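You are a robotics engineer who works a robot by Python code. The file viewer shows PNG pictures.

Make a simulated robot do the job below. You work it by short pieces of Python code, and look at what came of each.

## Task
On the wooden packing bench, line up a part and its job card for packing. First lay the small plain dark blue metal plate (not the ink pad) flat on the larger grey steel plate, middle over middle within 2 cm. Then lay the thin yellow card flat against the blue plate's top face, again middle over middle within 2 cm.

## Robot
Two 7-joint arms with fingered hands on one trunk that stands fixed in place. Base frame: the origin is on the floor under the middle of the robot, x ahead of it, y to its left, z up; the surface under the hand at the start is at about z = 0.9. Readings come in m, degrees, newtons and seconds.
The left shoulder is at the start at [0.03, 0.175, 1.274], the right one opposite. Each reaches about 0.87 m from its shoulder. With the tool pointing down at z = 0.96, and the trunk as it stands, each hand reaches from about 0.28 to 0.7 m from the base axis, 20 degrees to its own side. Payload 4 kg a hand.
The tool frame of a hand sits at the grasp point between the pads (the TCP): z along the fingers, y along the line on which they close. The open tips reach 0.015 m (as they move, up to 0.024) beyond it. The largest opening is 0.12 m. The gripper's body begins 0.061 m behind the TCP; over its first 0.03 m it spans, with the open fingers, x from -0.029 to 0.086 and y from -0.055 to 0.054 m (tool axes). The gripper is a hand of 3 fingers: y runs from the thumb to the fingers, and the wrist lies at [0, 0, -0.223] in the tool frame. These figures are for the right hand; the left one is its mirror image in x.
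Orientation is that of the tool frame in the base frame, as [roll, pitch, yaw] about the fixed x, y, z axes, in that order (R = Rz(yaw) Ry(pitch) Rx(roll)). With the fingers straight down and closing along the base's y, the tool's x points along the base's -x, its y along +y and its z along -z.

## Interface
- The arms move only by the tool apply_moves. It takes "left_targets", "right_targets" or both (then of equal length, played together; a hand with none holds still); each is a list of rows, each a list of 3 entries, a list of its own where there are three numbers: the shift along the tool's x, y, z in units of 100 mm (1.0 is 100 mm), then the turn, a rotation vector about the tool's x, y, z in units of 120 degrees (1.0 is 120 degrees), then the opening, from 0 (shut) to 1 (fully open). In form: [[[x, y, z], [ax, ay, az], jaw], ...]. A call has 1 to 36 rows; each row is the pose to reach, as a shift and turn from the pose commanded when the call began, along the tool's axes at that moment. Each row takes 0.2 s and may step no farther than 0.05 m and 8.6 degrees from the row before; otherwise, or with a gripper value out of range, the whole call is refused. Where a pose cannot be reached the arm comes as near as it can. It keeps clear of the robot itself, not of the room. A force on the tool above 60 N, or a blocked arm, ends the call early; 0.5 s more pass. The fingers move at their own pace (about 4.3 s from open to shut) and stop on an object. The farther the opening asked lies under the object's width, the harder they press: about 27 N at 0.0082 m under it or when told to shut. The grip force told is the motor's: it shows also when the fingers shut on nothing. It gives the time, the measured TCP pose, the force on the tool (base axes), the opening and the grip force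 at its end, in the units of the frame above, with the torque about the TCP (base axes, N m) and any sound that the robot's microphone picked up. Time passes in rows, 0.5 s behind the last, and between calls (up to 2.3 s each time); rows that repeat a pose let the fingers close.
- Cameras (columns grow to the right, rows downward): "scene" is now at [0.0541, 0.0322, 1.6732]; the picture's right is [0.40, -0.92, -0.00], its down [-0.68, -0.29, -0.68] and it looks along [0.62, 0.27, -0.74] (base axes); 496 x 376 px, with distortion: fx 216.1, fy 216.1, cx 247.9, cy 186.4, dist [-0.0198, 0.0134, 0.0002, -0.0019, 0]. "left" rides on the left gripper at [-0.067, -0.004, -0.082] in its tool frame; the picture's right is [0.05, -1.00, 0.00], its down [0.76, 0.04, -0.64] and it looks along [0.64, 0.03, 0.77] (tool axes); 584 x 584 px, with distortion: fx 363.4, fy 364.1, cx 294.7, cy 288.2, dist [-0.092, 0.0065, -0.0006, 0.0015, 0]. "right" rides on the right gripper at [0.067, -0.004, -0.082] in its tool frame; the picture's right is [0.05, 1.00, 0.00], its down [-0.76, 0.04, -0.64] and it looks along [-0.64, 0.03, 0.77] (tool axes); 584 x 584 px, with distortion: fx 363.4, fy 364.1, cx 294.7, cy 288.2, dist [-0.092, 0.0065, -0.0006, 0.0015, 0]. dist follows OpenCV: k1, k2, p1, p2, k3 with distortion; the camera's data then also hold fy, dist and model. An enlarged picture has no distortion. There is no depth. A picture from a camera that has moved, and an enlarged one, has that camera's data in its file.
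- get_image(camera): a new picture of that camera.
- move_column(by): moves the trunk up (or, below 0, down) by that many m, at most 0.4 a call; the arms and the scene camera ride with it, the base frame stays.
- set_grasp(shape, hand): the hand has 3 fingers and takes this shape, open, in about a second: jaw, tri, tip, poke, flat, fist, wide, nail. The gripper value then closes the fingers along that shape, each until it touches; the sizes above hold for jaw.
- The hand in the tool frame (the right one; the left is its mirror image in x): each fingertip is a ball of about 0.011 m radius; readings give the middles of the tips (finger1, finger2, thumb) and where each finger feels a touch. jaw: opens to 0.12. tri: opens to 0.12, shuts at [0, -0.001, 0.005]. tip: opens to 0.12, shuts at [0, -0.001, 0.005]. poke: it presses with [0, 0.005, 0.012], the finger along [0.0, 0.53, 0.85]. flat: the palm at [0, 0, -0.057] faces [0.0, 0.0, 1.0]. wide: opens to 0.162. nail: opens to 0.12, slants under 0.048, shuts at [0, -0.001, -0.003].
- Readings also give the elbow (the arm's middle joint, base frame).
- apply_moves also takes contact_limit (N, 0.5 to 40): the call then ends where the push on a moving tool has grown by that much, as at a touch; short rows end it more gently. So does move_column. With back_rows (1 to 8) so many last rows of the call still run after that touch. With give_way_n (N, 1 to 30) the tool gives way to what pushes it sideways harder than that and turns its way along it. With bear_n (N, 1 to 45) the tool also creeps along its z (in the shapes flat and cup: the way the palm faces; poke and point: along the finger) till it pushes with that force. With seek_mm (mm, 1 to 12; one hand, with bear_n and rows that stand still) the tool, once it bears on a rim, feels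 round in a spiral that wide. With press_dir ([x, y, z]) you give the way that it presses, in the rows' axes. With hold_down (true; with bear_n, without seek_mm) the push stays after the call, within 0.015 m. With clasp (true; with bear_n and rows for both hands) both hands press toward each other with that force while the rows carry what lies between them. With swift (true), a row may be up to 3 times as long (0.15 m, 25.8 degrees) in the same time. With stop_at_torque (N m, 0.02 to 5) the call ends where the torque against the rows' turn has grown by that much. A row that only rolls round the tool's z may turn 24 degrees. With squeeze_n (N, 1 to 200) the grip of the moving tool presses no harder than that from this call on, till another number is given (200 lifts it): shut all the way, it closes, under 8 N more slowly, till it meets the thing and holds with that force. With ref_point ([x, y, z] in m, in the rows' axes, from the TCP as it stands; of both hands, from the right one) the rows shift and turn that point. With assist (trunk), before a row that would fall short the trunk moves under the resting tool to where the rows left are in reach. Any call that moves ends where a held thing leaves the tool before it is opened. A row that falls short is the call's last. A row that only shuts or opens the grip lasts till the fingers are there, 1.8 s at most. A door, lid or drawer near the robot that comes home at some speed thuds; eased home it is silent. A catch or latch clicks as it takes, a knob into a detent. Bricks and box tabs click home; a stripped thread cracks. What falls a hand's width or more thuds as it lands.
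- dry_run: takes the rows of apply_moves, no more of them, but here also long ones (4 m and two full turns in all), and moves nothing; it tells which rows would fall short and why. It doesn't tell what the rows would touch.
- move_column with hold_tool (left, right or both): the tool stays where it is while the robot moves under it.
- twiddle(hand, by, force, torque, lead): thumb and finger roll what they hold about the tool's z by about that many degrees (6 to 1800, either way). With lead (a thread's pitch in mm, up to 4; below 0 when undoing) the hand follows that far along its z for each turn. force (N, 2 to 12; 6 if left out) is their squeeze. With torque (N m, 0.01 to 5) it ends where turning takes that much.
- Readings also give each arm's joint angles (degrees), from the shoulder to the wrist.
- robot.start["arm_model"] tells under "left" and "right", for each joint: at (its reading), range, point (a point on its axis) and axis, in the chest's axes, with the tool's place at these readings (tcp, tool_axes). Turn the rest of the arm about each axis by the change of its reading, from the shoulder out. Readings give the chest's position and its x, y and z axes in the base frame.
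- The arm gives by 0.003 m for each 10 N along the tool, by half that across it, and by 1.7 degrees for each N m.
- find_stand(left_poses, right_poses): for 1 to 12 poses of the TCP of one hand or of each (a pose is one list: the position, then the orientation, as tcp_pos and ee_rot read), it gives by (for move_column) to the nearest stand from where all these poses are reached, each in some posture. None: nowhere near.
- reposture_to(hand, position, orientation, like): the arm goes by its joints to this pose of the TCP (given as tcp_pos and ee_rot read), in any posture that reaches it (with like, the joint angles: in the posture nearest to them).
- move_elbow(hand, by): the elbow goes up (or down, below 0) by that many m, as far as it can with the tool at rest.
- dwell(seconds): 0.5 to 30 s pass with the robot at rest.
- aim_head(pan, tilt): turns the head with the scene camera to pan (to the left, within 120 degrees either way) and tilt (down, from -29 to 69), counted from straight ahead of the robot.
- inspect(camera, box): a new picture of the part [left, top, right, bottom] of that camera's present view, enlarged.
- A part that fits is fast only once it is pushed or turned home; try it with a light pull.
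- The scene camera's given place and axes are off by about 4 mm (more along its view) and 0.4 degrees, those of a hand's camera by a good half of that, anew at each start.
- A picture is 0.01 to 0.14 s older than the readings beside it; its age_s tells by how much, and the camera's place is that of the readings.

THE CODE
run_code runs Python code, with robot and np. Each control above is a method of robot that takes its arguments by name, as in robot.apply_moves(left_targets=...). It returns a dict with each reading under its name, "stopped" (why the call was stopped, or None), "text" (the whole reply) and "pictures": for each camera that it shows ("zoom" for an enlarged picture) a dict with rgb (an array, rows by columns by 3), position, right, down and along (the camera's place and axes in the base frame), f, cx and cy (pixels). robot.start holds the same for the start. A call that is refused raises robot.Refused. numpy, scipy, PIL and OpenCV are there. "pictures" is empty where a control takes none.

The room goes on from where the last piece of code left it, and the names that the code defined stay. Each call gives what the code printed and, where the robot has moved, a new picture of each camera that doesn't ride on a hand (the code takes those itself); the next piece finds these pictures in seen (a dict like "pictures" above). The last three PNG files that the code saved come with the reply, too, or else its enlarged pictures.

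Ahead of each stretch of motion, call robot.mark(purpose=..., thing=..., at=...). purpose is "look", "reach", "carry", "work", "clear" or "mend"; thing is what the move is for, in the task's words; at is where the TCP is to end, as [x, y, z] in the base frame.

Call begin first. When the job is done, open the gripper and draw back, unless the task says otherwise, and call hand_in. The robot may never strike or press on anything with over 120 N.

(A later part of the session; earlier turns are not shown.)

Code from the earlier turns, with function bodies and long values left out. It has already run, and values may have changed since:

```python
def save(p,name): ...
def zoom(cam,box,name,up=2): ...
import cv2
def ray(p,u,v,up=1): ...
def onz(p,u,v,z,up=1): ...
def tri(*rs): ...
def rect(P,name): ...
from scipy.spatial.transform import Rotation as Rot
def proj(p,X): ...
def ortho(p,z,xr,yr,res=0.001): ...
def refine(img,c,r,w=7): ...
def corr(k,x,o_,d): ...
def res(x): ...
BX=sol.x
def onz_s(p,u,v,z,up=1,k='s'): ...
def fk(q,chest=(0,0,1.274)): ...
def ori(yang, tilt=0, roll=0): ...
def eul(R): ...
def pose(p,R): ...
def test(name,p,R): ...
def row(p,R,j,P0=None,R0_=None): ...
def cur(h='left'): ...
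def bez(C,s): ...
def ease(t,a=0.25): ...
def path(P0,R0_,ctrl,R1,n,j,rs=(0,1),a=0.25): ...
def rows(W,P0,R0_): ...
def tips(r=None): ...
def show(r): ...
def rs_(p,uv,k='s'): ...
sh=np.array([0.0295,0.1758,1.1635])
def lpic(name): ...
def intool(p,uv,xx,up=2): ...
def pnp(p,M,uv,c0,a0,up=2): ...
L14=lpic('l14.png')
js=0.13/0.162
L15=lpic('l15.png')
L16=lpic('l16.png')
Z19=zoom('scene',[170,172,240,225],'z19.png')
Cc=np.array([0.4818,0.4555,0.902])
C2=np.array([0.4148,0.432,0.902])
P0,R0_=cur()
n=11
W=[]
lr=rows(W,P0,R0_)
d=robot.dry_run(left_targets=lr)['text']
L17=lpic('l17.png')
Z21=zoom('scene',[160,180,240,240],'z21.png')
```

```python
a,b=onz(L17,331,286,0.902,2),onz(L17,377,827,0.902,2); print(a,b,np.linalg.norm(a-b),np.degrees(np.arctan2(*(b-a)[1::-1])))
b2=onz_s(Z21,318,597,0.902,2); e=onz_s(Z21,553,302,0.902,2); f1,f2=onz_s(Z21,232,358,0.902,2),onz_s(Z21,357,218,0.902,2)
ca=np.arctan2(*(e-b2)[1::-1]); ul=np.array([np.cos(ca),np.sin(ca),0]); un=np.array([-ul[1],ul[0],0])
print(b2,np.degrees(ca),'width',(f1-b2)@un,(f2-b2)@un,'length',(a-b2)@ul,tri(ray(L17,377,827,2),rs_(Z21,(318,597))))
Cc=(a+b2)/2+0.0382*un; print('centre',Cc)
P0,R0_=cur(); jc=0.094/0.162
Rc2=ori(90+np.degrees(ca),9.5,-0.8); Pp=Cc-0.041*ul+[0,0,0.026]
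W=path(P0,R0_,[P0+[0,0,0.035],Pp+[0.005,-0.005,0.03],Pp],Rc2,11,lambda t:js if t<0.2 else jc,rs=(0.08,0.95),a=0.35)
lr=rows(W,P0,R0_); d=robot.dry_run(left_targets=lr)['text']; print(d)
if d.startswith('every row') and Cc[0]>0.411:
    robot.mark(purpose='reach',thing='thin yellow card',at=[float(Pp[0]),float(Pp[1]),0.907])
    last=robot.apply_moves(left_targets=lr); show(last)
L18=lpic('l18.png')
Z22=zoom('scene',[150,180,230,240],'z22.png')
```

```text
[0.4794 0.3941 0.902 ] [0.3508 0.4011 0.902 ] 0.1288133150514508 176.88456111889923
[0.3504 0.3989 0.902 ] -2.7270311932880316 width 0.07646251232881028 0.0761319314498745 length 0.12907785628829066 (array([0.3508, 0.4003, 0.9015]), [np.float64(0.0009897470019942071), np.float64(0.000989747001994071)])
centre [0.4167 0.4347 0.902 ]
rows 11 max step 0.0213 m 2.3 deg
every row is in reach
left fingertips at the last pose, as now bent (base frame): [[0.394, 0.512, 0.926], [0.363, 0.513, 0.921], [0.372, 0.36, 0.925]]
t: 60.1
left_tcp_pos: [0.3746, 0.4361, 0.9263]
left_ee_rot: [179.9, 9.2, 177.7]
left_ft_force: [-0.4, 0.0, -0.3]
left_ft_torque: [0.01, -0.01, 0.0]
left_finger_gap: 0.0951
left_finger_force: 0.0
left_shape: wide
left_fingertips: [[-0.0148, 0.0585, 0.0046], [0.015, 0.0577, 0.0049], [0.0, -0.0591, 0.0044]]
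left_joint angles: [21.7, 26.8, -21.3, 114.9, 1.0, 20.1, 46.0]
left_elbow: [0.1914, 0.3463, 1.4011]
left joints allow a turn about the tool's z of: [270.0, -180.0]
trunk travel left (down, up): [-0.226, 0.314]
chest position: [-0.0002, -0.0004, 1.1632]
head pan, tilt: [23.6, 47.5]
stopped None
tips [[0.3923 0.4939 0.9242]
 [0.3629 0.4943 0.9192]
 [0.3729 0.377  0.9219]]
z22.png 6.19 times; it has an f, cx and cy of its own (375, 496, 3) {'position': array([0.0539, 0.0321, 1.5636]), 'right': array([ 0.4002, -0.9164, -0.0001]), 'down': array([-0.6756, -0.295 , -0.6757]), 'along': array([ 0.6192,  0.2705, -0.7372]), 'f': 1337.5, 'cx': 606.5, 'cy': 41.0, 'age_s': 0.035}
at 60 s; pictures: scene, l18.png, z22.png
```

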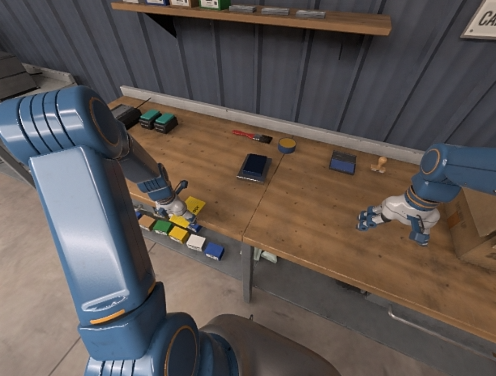

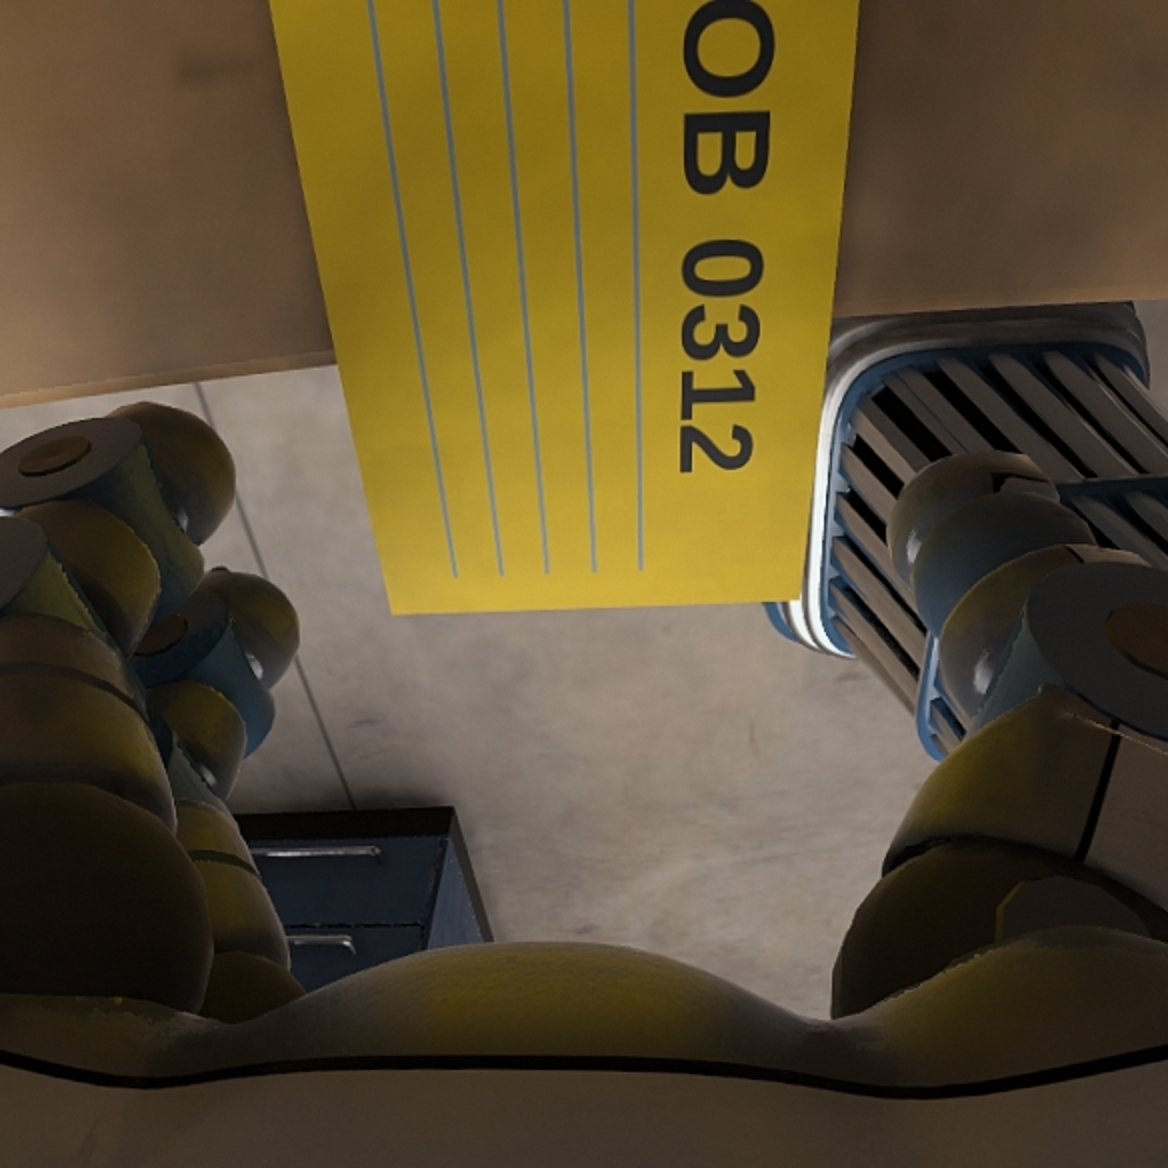

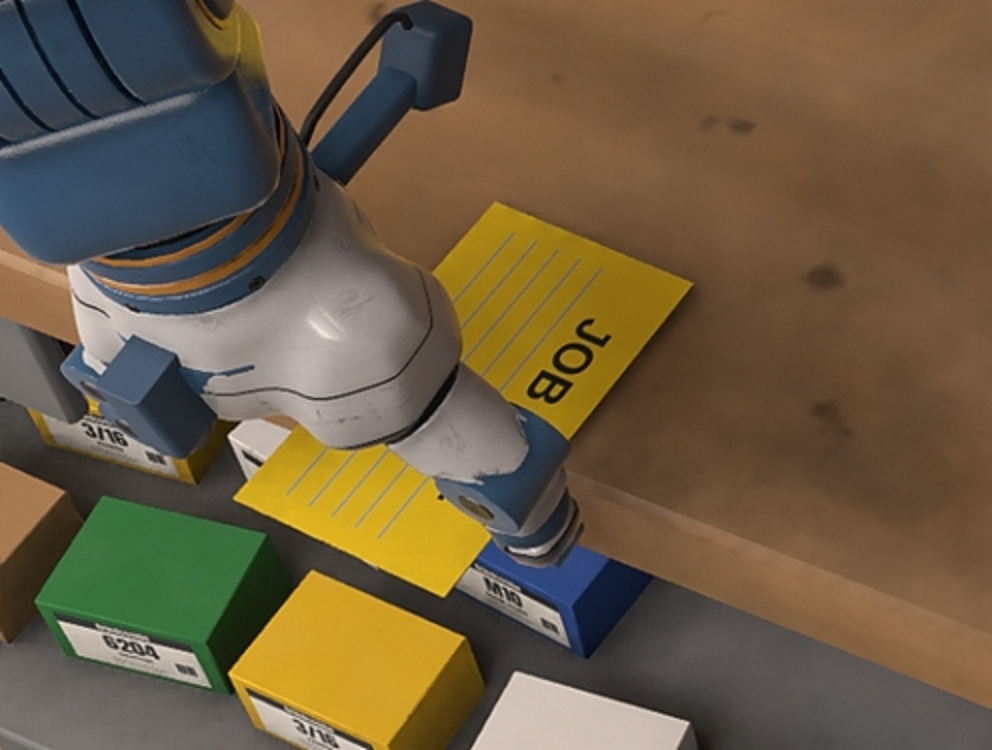

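```python
Ck=[onz_s(Z22,*uv,0.9017,2) for uv in [(234,497),(444,597),(693,285),(497,202)]]; rect(Ck,'card')
print(tri(ray(L18,392,614,2),rs_(Z22,(234,497))),tri(ray(L18,800,600,2),rs_(Z22,(444,597))))
print('edge',[onz(L18,*uv,0.896,2) for uv in [(60,401),(320,366),(900,314)]])
P0,R0_=cur(); t=tips()
Pg=P0+np.array([0.3895-t[0,0],0.0008,0.9022-t[:,2].mean()]); print(Pg-P0)
W=path(P0,R0_,[Pg+[0,0,0.012],Pg],R0_,6,jc,a=0.3)
last=robot.apply_moves(left_targets=rows(W,P0,R0_),contact_limit=4); show(last)
L19=lpic('l19.png')
if last['stopped'] is None and np.linalg.norm(cur()[0]-Pg)<0.002:
    last=robot.apply_moves(left_targets=[[[0,0,0],[0,0,0],0.0]],squeeze_n=4); show(last)
L20=lpic('l20.png')
Z23=zoom('scene',[155,185,215,230],'z23.png')
```

```text
card [[0.3547 0.475  0.9017]
 [0.3507 0.3984 0.9017]
 [0.478  0.3922 0.9017]
 [0.4824 0.4683 0.9017]] centre [0.4165 0.4335 0.9017]
  side 0.0767 ang -93.0
  side 0.1275 ang -2.8
  side 0.0763 ang 86.7
  side 0.1279 ang 177.0
(array([0.3545, 0.4757, 0.9023]), [np.float64(0.0008976431838043396), np.float64(0.0008976431838044748)]) (array([0.3504, 0.3978, 0.9025]), [np.float64(0.00022889941760668306), np.float64(0.0002288994176066171)])
edge [array([0.4012, 0.5314, 0.896 ]), array([0.4014, 0.4801, 0.896 ]), array([0.4013, 0.3818, 0.896 ])]
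[-0.0028  0.0008 -0.0195]
rows 6 max step 0.0049 m 0.0 deg
t: 61.8
left_tcp_pos: [0.3726, 0.4363, 0.9056]
left_ee_rot: [179.9, 9.1, 177.7]
left_ft_force: [-1.5, -0.6, 0.0]
left_ft_torque: [0.01, -0.01, -0.03]
left_finger_gap: 0.0951
left_finger_force: 0.0
left_shape: wide
left_fingertips: [[-0.0148, 0.0585, 0.0046], [0.015, 0.0577, 0.0049], [0.0, -0.0591, 0.0044]]
left_joint angles: [24.3, 29.2, -19.7, 114.9, 2.0, 17.5, 44.3]
left_elbow: [0.1978, 0.3552, 1.3908]
left joints allow a turn about the tool's z of: [270.0, -180.0]
trunk travel left (down, up): [-0.226, 0.314]
chest position: [-0.0001, -0.0004, 1.1633]
head pan, tilt: [23.6, 47.5]
stopped None
tips [[0.3903 0.4941 0.9035]
 [0.3609 0.4945 0.8985]
 [0.3709 0.3772 0.9012]]
t: 63.5
left_tcp_pos: [0.3726, 0.4364, 0.9057]
left_ee_rot: [179.9, 9.1, 177.7]
left_ft_force: [0.0, 0.0, -0.8]
left_mean force: [0.14, 0.04, 0.03]
left_ft_torque: [-0.03, -0.02, -0.01]
left_finger_gap: 0.0731
left_finger_force: 3.8
left_shape: wide
left_fingertips: [[-0.0154, 0.0463, 0.0056], [0.0151, 0.0462, 0.0049], [-0.0005, -0.0489, 0.0029]]
left_touch: [[-0.0146, 0.0373, 0.0062], [0.0153, 0.0375, 0.0017], [-0.0001, -0.0392, 0.0037]]
left_joint angles: [24.3, 29.1, -19.6, 114.9, 2.0, 17.5, 44.3]
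left_elbow: [0.1978, 0.3552, 1.3908]
left joints allow a turn about the tool's z of: [270.0, -180.0]
trunk travel left (down, up): [-0.226, 0.314]
chest position: [-0.0001, -0.0004, 1.1633]
head pan, tilt: [23.6, 47.5]
stopped None
tips [[0.3905 0.482  0.9027]
 [0.3603 0.4831 0.8986]
 [0.3716 0.3875 0.9028]]
z23.png 8.25 times; it has an f, cx and cy of its own (375, 496, 3) {'position': array([0.054 , 0.0321, 1.5636]), 'right': array([ 0.4002, -0.9164, -0.0001]), 'down': array([-0.6756, -0.295 , -0.6757]), 'along': array([ 0.6192,  0.2705, -0.7372]), 'f': 1783.9, 'cx': 767.3, 'cy': 12.9, 'age_s': 0.052}
at 64 s; pictures: scene, l19.png, l20.png, z23.png
```

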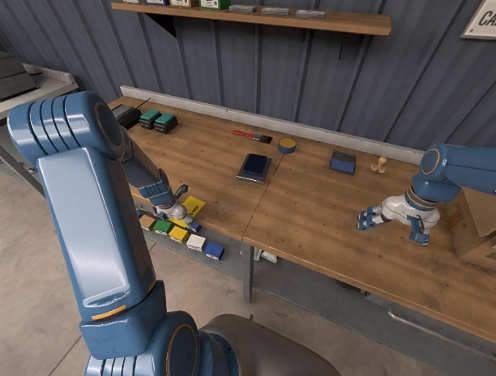

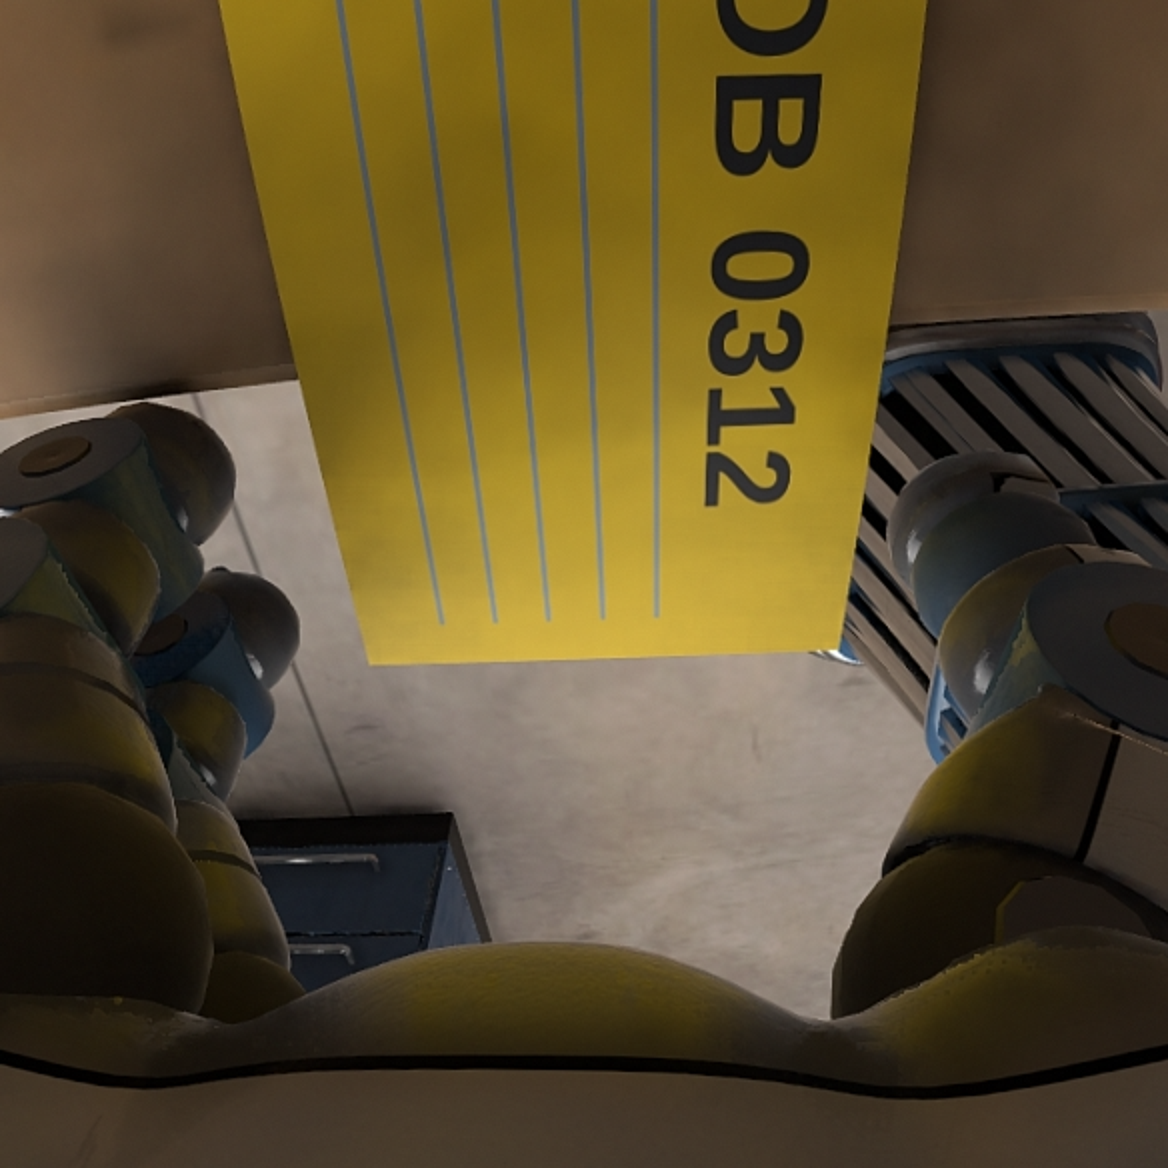

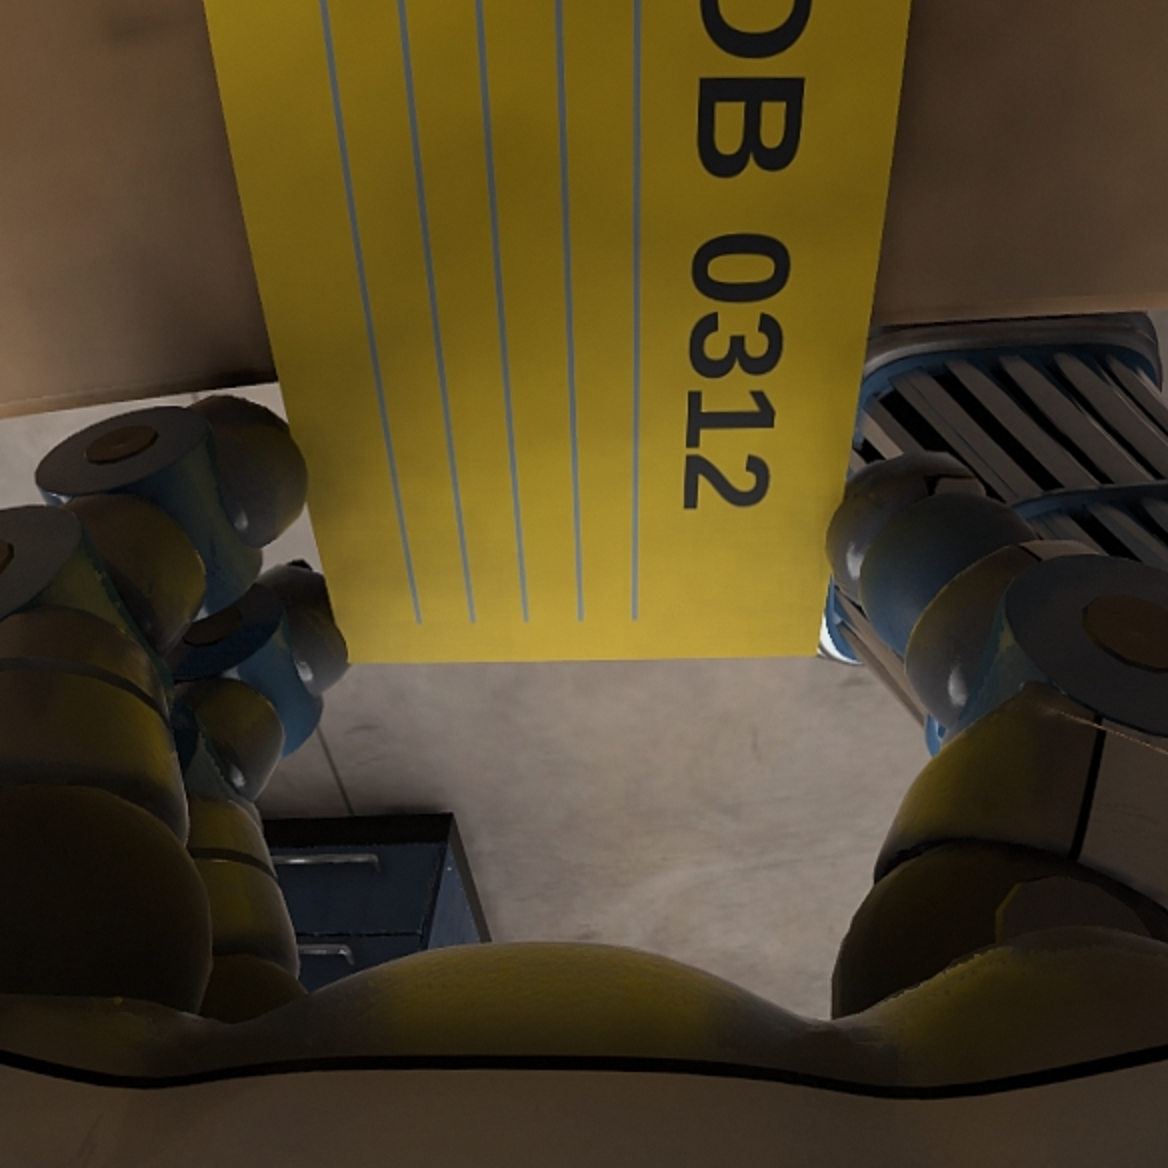

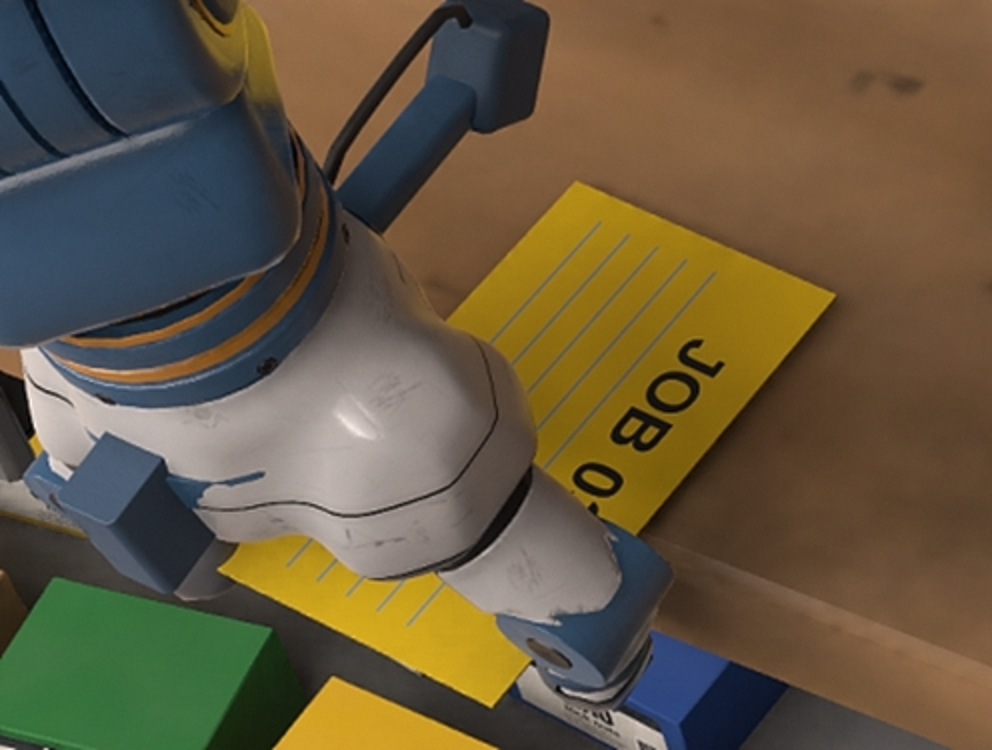

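```python
Ck=[onz_s(Z23,*uv,0.902,2) for uv in [(218,570),(492,707),(836,296),(576,181)]]; rect(Ck,'card')
Cc=np.mean(Ck,0); ca=np.arctan2(*((Ck[2]+Ck[3]-Ck[0]-Ck[1]))[1::-1])
Pgr,Rgr=cur(); Ct=[Rgr.T@(c-Pgr) for c in Ck]
Bt=np.array([0.7347,0.2886,0.939]); bang=np.radians(8.1)
Rz=Rot.from_euler('z',bang-ca).as_matrix(); Rpl=Rz@Rgr; Ppl=Bt+[0,0,0.008]+Rz@(Pgr-Cc); print(Ppl,np.linalg.norm(Ppl-0.223*Rpl[:,2]-sh))
P0,R0_=cur(); Rm=Rot.from_euler('z',(bang-ca)*0.3).as_matrix()@Rgr
W=path(P0,R0_,[P0+[-0.003,0,0.035],P0+[0,0,0.06],[0.46,0.39,0.968]],Rm,11,0.0,rs=(0.3,1),a=0.35)
print([(p[0].round(3),p[2].round(3)) for p,R,j in W])
lr=rows(W,P0,R0_); d=robot.dry_run(left_targets=lr)['text']; print(d)
if d.startswith('every row'):
    robot.mark(purpose='carry',thing='thin yellow card',at=[float(v) for v in Ppl])
    last=robot.apply_moves(left_targets=lr); show(last)
L21=lpic('l21.png')
Z24=zoom('scene',[175,145,275,220],'z24.png')
P0,R0_=cur(); print('expected corners',(proj(Z24,[P0+R0_@c for c in Ct])+0.5)*2-0.5)
```

```text
card [[0.3558 0.4785 0.902 ]
 [0.3504 0.4024 0.902 ]
 [0.4776 0.3931 0.902 ]
 [0.4833 0.4698 0.902 ]] centre [0.4167 0.4359 0.902 ]
  side 0.0764 ang -94.1
  side 0.1276 ang -4.2
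  side 0.0768 ang 85.8
  side 0.1278 ang 176.1
[0.6915 0.2798 0.9507] 0.6348495731718964
[(np.float64(0.372), np.float64(0.908)), (np.float64(0.372), np.float64(0.913)), (np.float64(0.372), np.float64(0.922)), (np.float64(0.373), np.float64(0.933)), (np.float64(0.378), np.float64(0.944)), (np.float64(0.388), np.float64(0.953)), (np.float64(0.403), np.float64(0.961)), (np.float64(0.424), np.float64(0.965)), (np.float64(0.442), np.float64(0.967)), (np.float64(0.455), np.float64(0.968)), (np.float64(0.46), np.float64(0.968))]
rows 11 max step 0.0233 m 0.7 deg
every row is in reach
left fingertips at the last pose, as now bent (base frame): [[0.474, 0.437, 0.966], [0.444, 0.436, 0.961], [0.461, 0.341, 0.966]]
t: 66.6
left_tcp_pos: [0.4602, 0.391, 0.9684]
left_ee_rot: [179.8, 9.5, -179.2]
left_ft_force: [1.0, 0.7, 0.3]
left_ft_torque: [-0.01, -0.02, 0.03]
left_finger_gap: 0.0715
left_finger_force: 4.0
left_shape: wide
left_fingertips: [[-0.0157, 0.0454, 0.0054], [0.0157, 0.044, 0.005], [-0.0004, -0.0478, 0.0039]]
left_touch: [[-0.0151, 0.0375, 0.0055], -, [-0.0006, -0.0383, 0.0038]]
left_joint angles: [5.4, 30.3, -26.9, 104.8, -0.4, 29.5, 62.5]
left_elbow: [0.2253, 0.3009, 1.4051]
left joints allow a turn about the tool's z of: [280.0, -160.0]
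trunk travel left (down, up): [-0.226, 0.314]
chest position: [-0.0001, -0.0004, 1.1633]
head pan, tilt: [23.6, 47.5]
stopped None
tips [[0.4759 0.4366 0.9658]
 [0.4449 0.4348 0.961 ]
 [0.4619 0.3432 0.9645]]
z24.png 4.96 times; it has an f, cx and cy of its own (375, 496, 3) {'position': array([0.054 , 0.0321, 1.5636]), 'right': array([ 0.4002, -0.9164, -0.0001]), 'down': array([-0.6756, -0.2949, -0.6757]), 'along': array([ 0.6192,  0.2705, -0.7372]), 'f': 1071.5, 'cx': 361.4, 'cy': 207.0, 'age_s': 0.037}
expected corners [[148.8114 482.9178]
 [326.6709 550.257 ]
 [497.7853 319.6939]
 [330.9682 263.3013]]
at 67 s; pictures: scene, l21.png, z24.png
```

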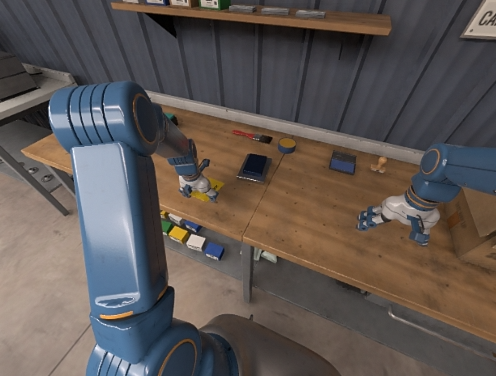

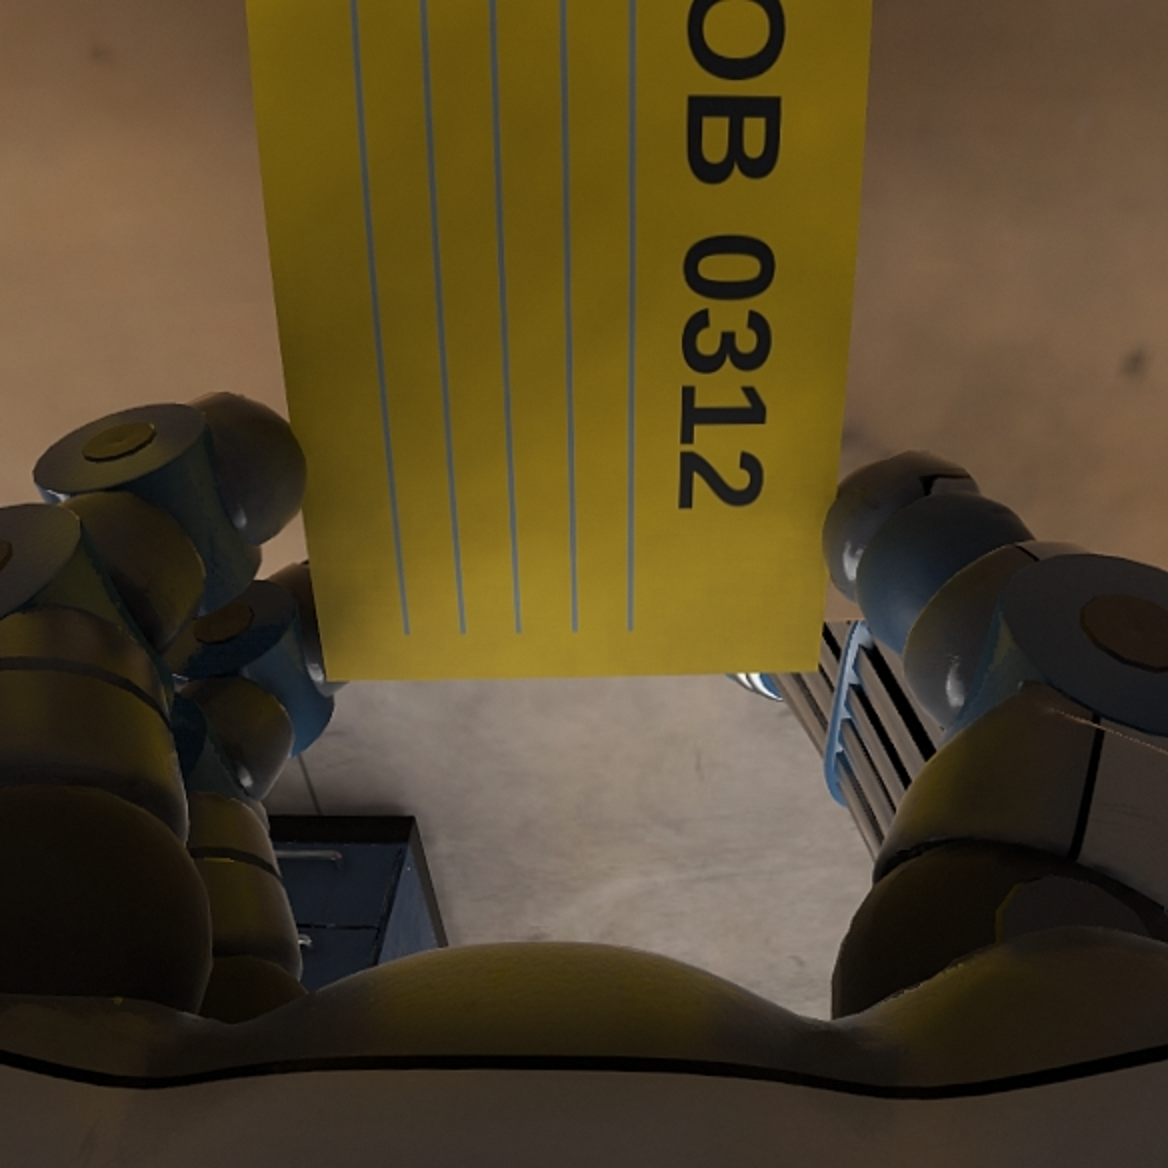

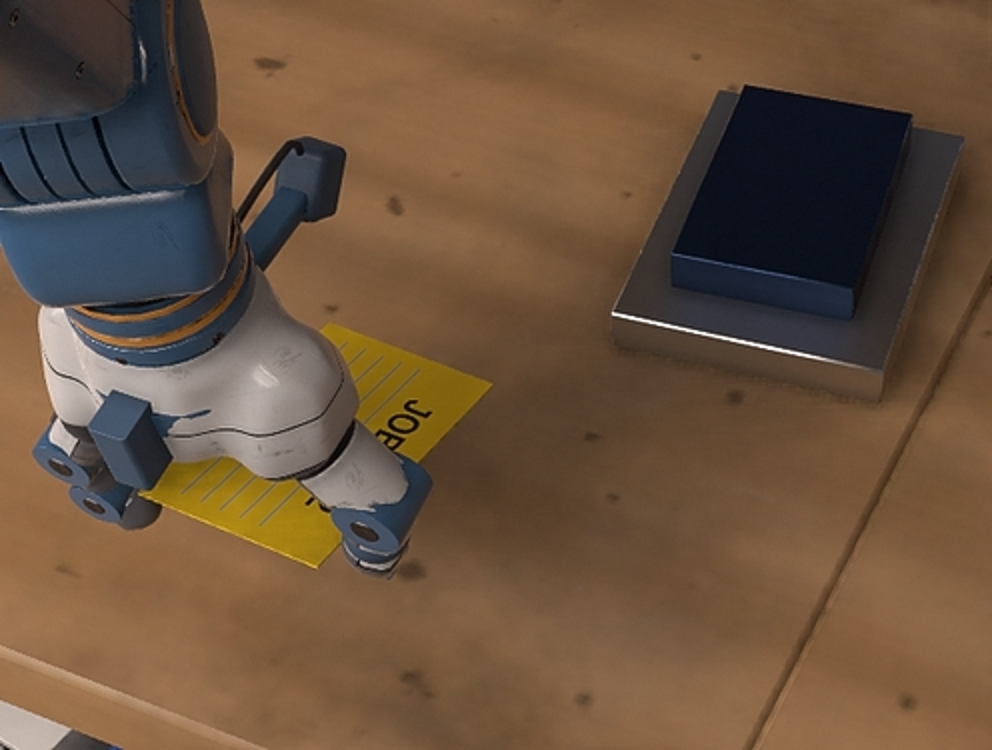

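```python
def projs(p,X):
    q=dict(p); Rr=Rot.from_rotvec(BX[3:6]); q['position']=np.array(p['position'])+BX[:3]
    for k in ('right','down','along'): q[k]=Rr.apply(np.array(p[k]))
    return proj(q,X)
def ymask(p):
    h=cv2.cvtColor(np.asarray(p['rgb']).astype(np.uint8),cv2.COLOR_RGB2HSV); return (h[...,0]>20)&(h[...,0]<35)&(h[...,1]>170)&(h[...,2]>70)
A1,A2=np.array([-0.0151,0.0375,0.0055]),np.array([-0.0006,-0.0383,0.0038]); ax=(A1-A2)/np.linalg.norm(A1-A2)
def drooped(th): return np.array([A2+Rot.from_rotvec(ax*np.radians(th)).apply(c-A2) for c in Ct])
def droop(p):
    m=ymask(p); m[330:]=0; ys,xs=np.nonzero(m); i=xs.argmax(); uv=np.array([xs[i]+0.7,ys[xs==xs[i]].mean()])
    ths=np.arange(-10,60,0.5); e=[np.linalg.norm(projs(p,P0+R0_@drooped(t)[2])-uv) for t in ths]; return ths[np.argmin(e)],min(e)
P0,R0_=cur()
Z25=zoom('scene',[175,145,275,220],'z25.png')
th0,e0=droop(Z24); th,e1=droop(Z25); print(th0,e0,th,e1,(P0+drooped(th)@R0_.T))
if e1<6 and th<32:
    thx=min(45,th+2*(th-th0)+6)
    zc=0.939+0.008-(drooped(thx)@Rpl.T)[:,2].min(); Ph=np.array([Ppl[0]-0.002,Ppl[1],zc])
    Rh=Rpl@Rot.from_euler('y',-1.0,degrees=True).as_matrix()
    W=path(P0,R0_,[[0.52,0.36,zc+0.01],[0.62,0.31,zc+0.008],Ph],Rh,13,0.0,a=0.4)
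    lr=rows(W,P0,R0_); d=robot.dry_run(left_targets=lr)['text']; print(zc,d)
    if d.startswith('every row'):
        last=robot.apply_moves(left_targets=lr); show(last)
L22=lpic('l22.png')
Z26=zoom('scene',[215,125,295,185],'z26.png')
```

```text
z25.png 4.96 times; it has an f, cx and cy of its own (375, 496, 3) {'position': array([0.054 , 0.0321, 1.5636]), 'right': array([ 0.4002, -0.9164, -0.0001]), 'down': array([-0.6756, -0.2949, -0.6757]), 'along': array([ 0.6192,  0.2705, -0.7372]), 'f': 1071.5, 'cx': 361.4, 'cy': 207.0, 'age_s': 0.037}
12.0 1.7653123478140889 12.0 1.7653123478140889 [[0.4416 0.432  0.9718]
 [0.4403 0.3557 0.9691]
 [0.5653 0.3542 0.9438]
 [0.5669 0.4309 0.9465]]
rows 13 max step 0.0352 m 1.2 deg
0.9827284749005359 every row is in reach
left fingertips at the last pose, as now bent (base frame): [[0.697, 0.329, 0.981], [0.668, 0.321, 0.975], [0.698, 0.233, 0.979]]
t: 69.7
left_tcp_pos: [0.689, 0.2801, 0.9841]
left_ee_rot: [-179.9, 10.1, -170.0]
left_ft_force: [0.1, 0.0, -0.7]
left_ft_torque: [-0.04, -0.01, -0.01]
left_finger_gap: 0.0705
left_finger_force: 3.8
left_shape: wide
left_fingertips: [[-0.0157, 0.0454, 0.0054], [0.0146, 0.0429, 0.0051], [-0.0004, -0.0478, 0.0039]]
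left_touch: [[-0.015, 0.0379, 0.0056], -, [-0.0003, -0.0387, 0.0043]]
left_joint angles: [-1.1, 67.2, -27.5, 38.1, 5.8, 63.7, 89.0]
left_elbow: [0.3471, 0.2176, 1.2544]
left joints allow a turn about the tool's z of: [270.0, -90.0]
trunk travel left (down, up): [-0.226, 0.314]
chest position: [0.0, -0.0004, 1.1633]
head pan, tilt: [23.6, 47.5]
stopped None
tips [[0.6973 0.3277 0.9815]
 [0.6683 0.32   0.9764]
 [0.6983 0.2332 0.9804]]
z26.png 6.18 times; it has an f, cx and cy of its own (375, 496, 3) {'position': array([0.0542, 0.032 , 1.5636]), 'right': array([ 0.4002, -0.9164, -0.0002]), 'down': array([-0.6757, -0.2949, -0.6756]), 'along': array([ 0.6191,  0.2705, -0.7373]), 'f': 1336.1, 'cx': 203.2, 'cy': 382.3, 'age_s': 0.039}
at 70 s; pictures: scene, z25.png, l22.png, z26.png
```

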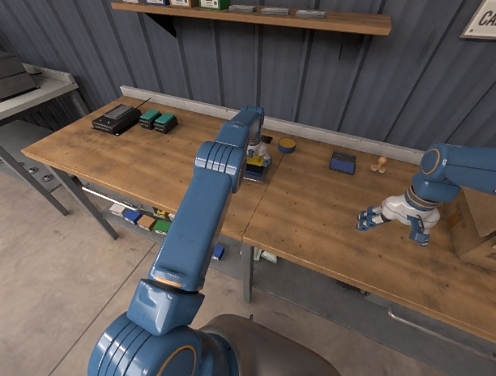

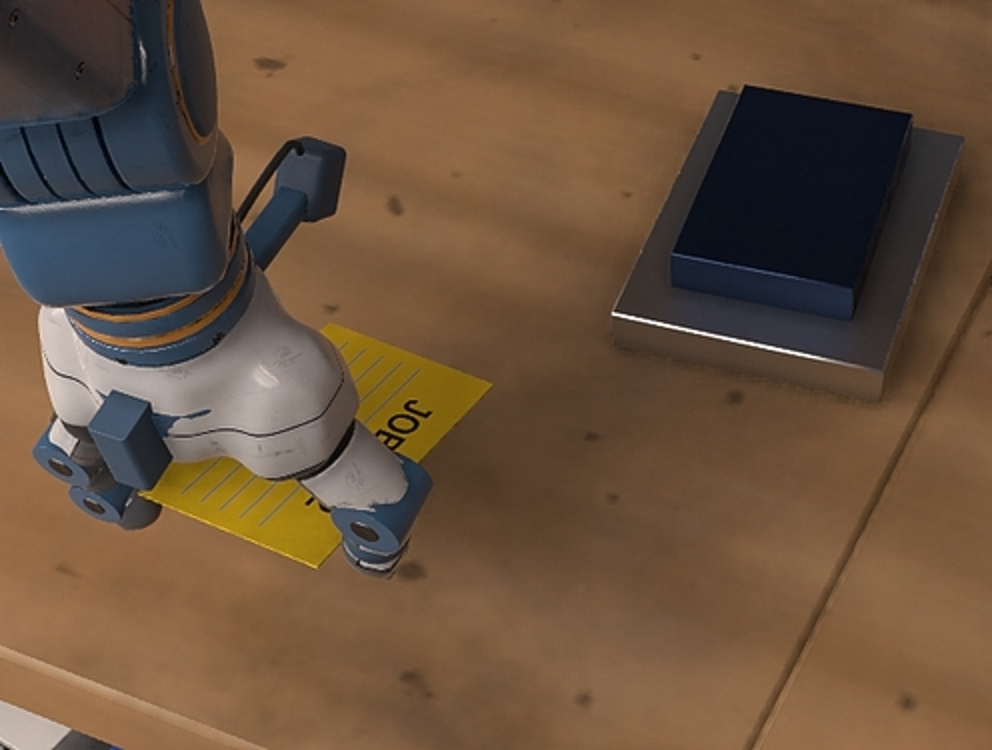

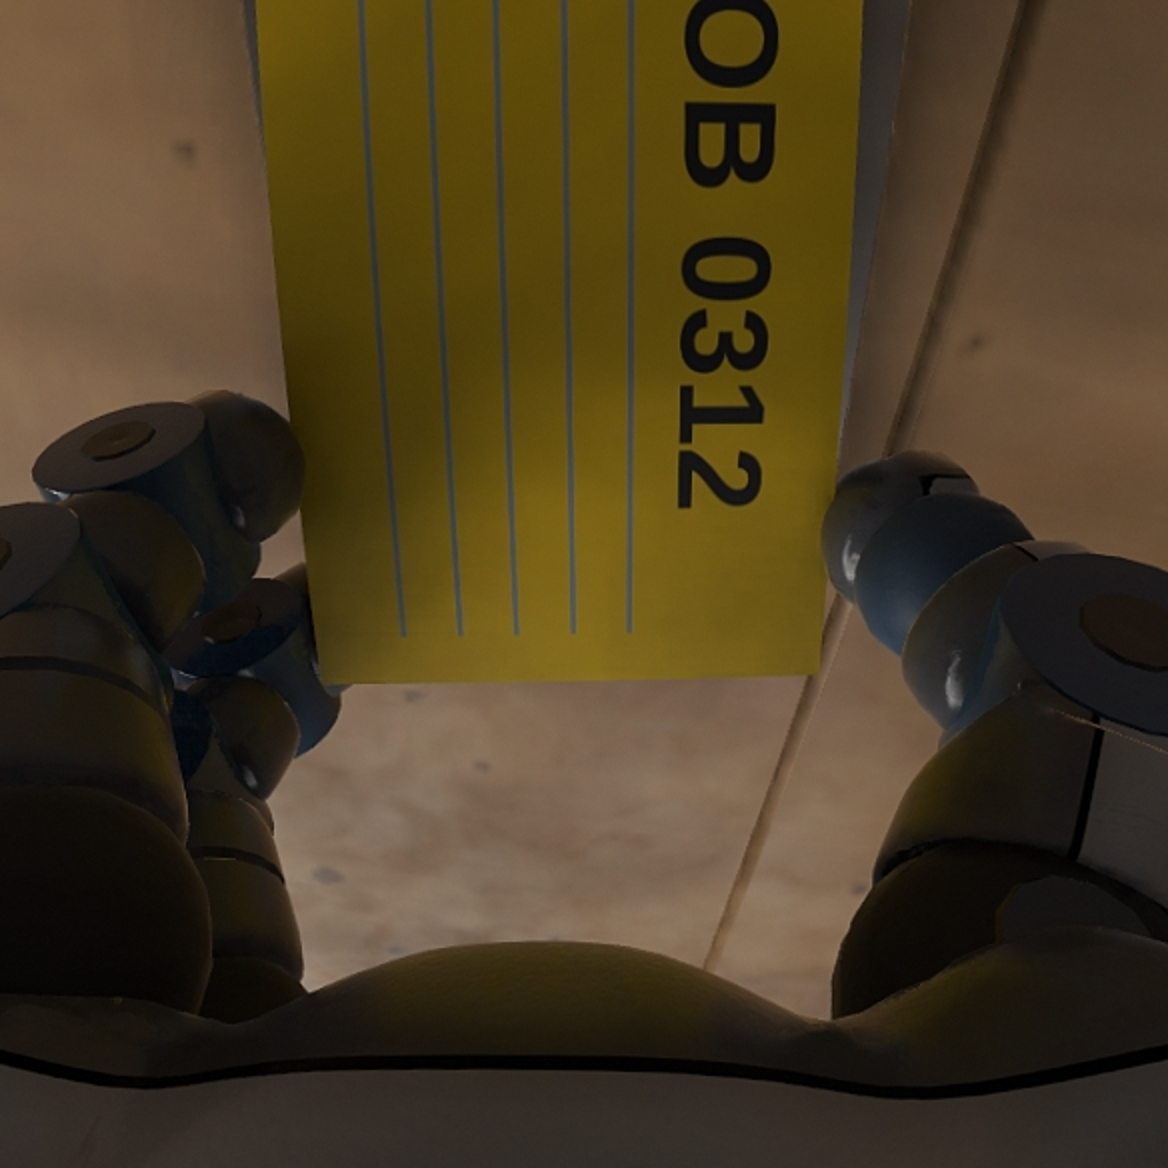

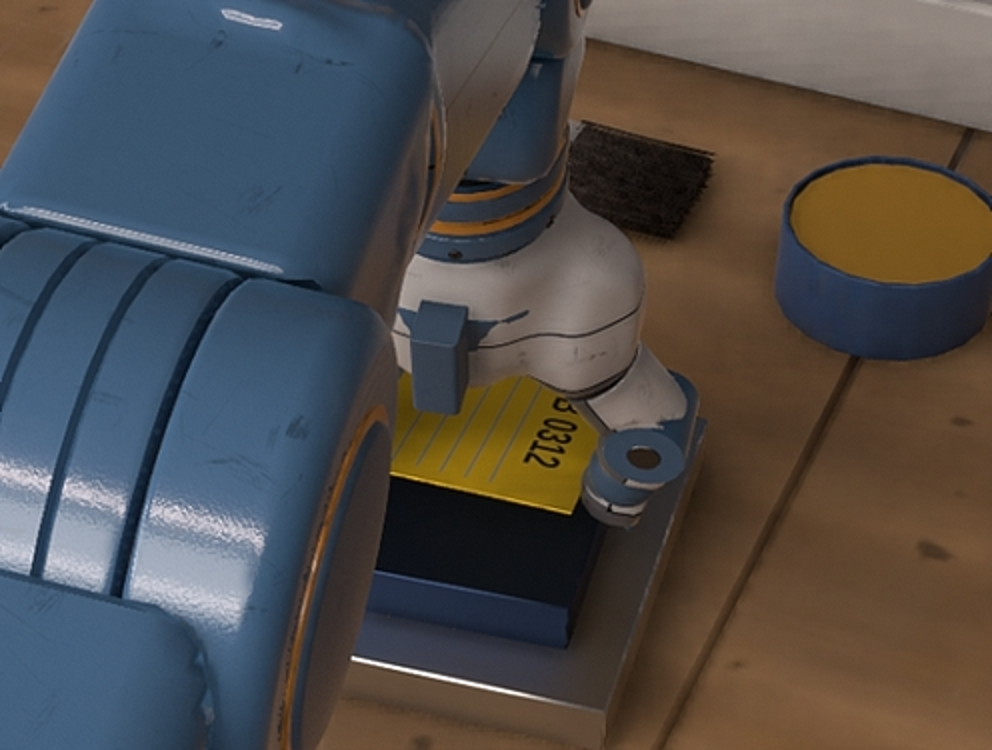

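```python
P0,R0_=cur()
x,e=tri(ray(L22,819,674,2),rs_(Z26,(572,515))); print('near right corner',x,e,'model',P0+drooped(15)@R0_.T)
print('blue near right',onz_s(Z26,570,607,0.939,2))
cm=(P0+drooped(7)@R0_.T).mean(0); dxy=(Bt-cm); dxy[2]=0; print(dxy)
dxy=np.clip(dxy,-0.004,0.004)
Pe=P0+dxy; Pe[2]=0.9545
W=path(P0,R0_,[Pe+[0,0,0.015],Pe],R0_,8,0.0,a=0.35); print(np.linalg.norm(Pe-0.223*R0_[:,2]-sh))
last=robot.apply_moves(left_targets=rows(W,P0,R0_),contact_limit=2.5); show(last)
L23=lpic('l23.png')
Z27=zoom('scene',[222,135,302,195],'z27.png')
```

```text
near right corner [0.6758 0.2417 0.9845] [np.float64(0.0015828010510206701), np.float64(0.0015828010510206244)] model [[0.6645 0.3176 0.9889]
 [0.6752 0.2421 0.9859]
 [0.7977 0.2604 0.9555]
 [0.7872 0.3365 0.9584]]
blue near right [0.6815 0.2405 0.939 ]
[ 0.0026 -0.0005  0.    ]
0.6312170666119489
rows 8 max step 0.0057 m 0.0 deg
t: 71.7
left_tcp_pos: [0.6912, 0.2785, 0.9611]
left_ee_rot: [180.0, 10.2, -170.0]
left_ft_force: [-0.5, -0.2, 1.9]
left_ft_torque: [0.07, 0.03, 0.01]
left_finger_gap: 0.0705
left_finger_force: 3.7
left_shape: wide
left_fingertips: [[-0.0151, 0.0464, 0.005], [0.0156, 0.0433, 0.0059], [-0.0004, -0.0478, 0.0039]]
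left_touch: [[-0.0153, 0.0374, 0.0045], [0.0184, 0.0403, 0.0097], [0.0, -0.0385, 0.004]]
left_joint angles: [0.0, 70.0, -27.2, 36.2, 6.0, 62.5, 89.2]
left_elbow: [0.3526, 0.2189, 1.2373]
left joints allow a turn about the tool's z of: [270.0, -90.0]
trunk travel left (down, up): [-0.226, 0.314]
chest position: [-0.0002, -0.0005, 1.1632]
head pan, tilt: [23.6, 47.5]
stopped in row 7 (left hand): the force on the tool changed by as much as was asked; the commanded pose now lies on the row's line, as far along as the tool got
stopped stopped in row 7 (left hand): the force on the tool changed by as much as was asked; the commanded pose now lies on the row's line, as far along as the tool got
tips [[0.6987 0.3269 0.9589]
 [0.6696 0.3187 0.9525]
 [0.7006 0.2316 0.9573]]
z27.png 6.18 times; it has an f, cx and cy of its own (375, 496, 3) {'position': array([0.0538, 0.032 , 1.5636]), 'right': array([ 0.4002, -0.9164, -0.0002]), 'down': array([-0.6755, -0.2949, -0.6758]), 'along': array([ 0.6193,  0.2705, -0.7371]), 'f': 1336.1, 'cx': 160.1, 'cy': 320.3, 'age_s': 0.036}
at 72 s; pictures: scene, l23.png, z27.png
```

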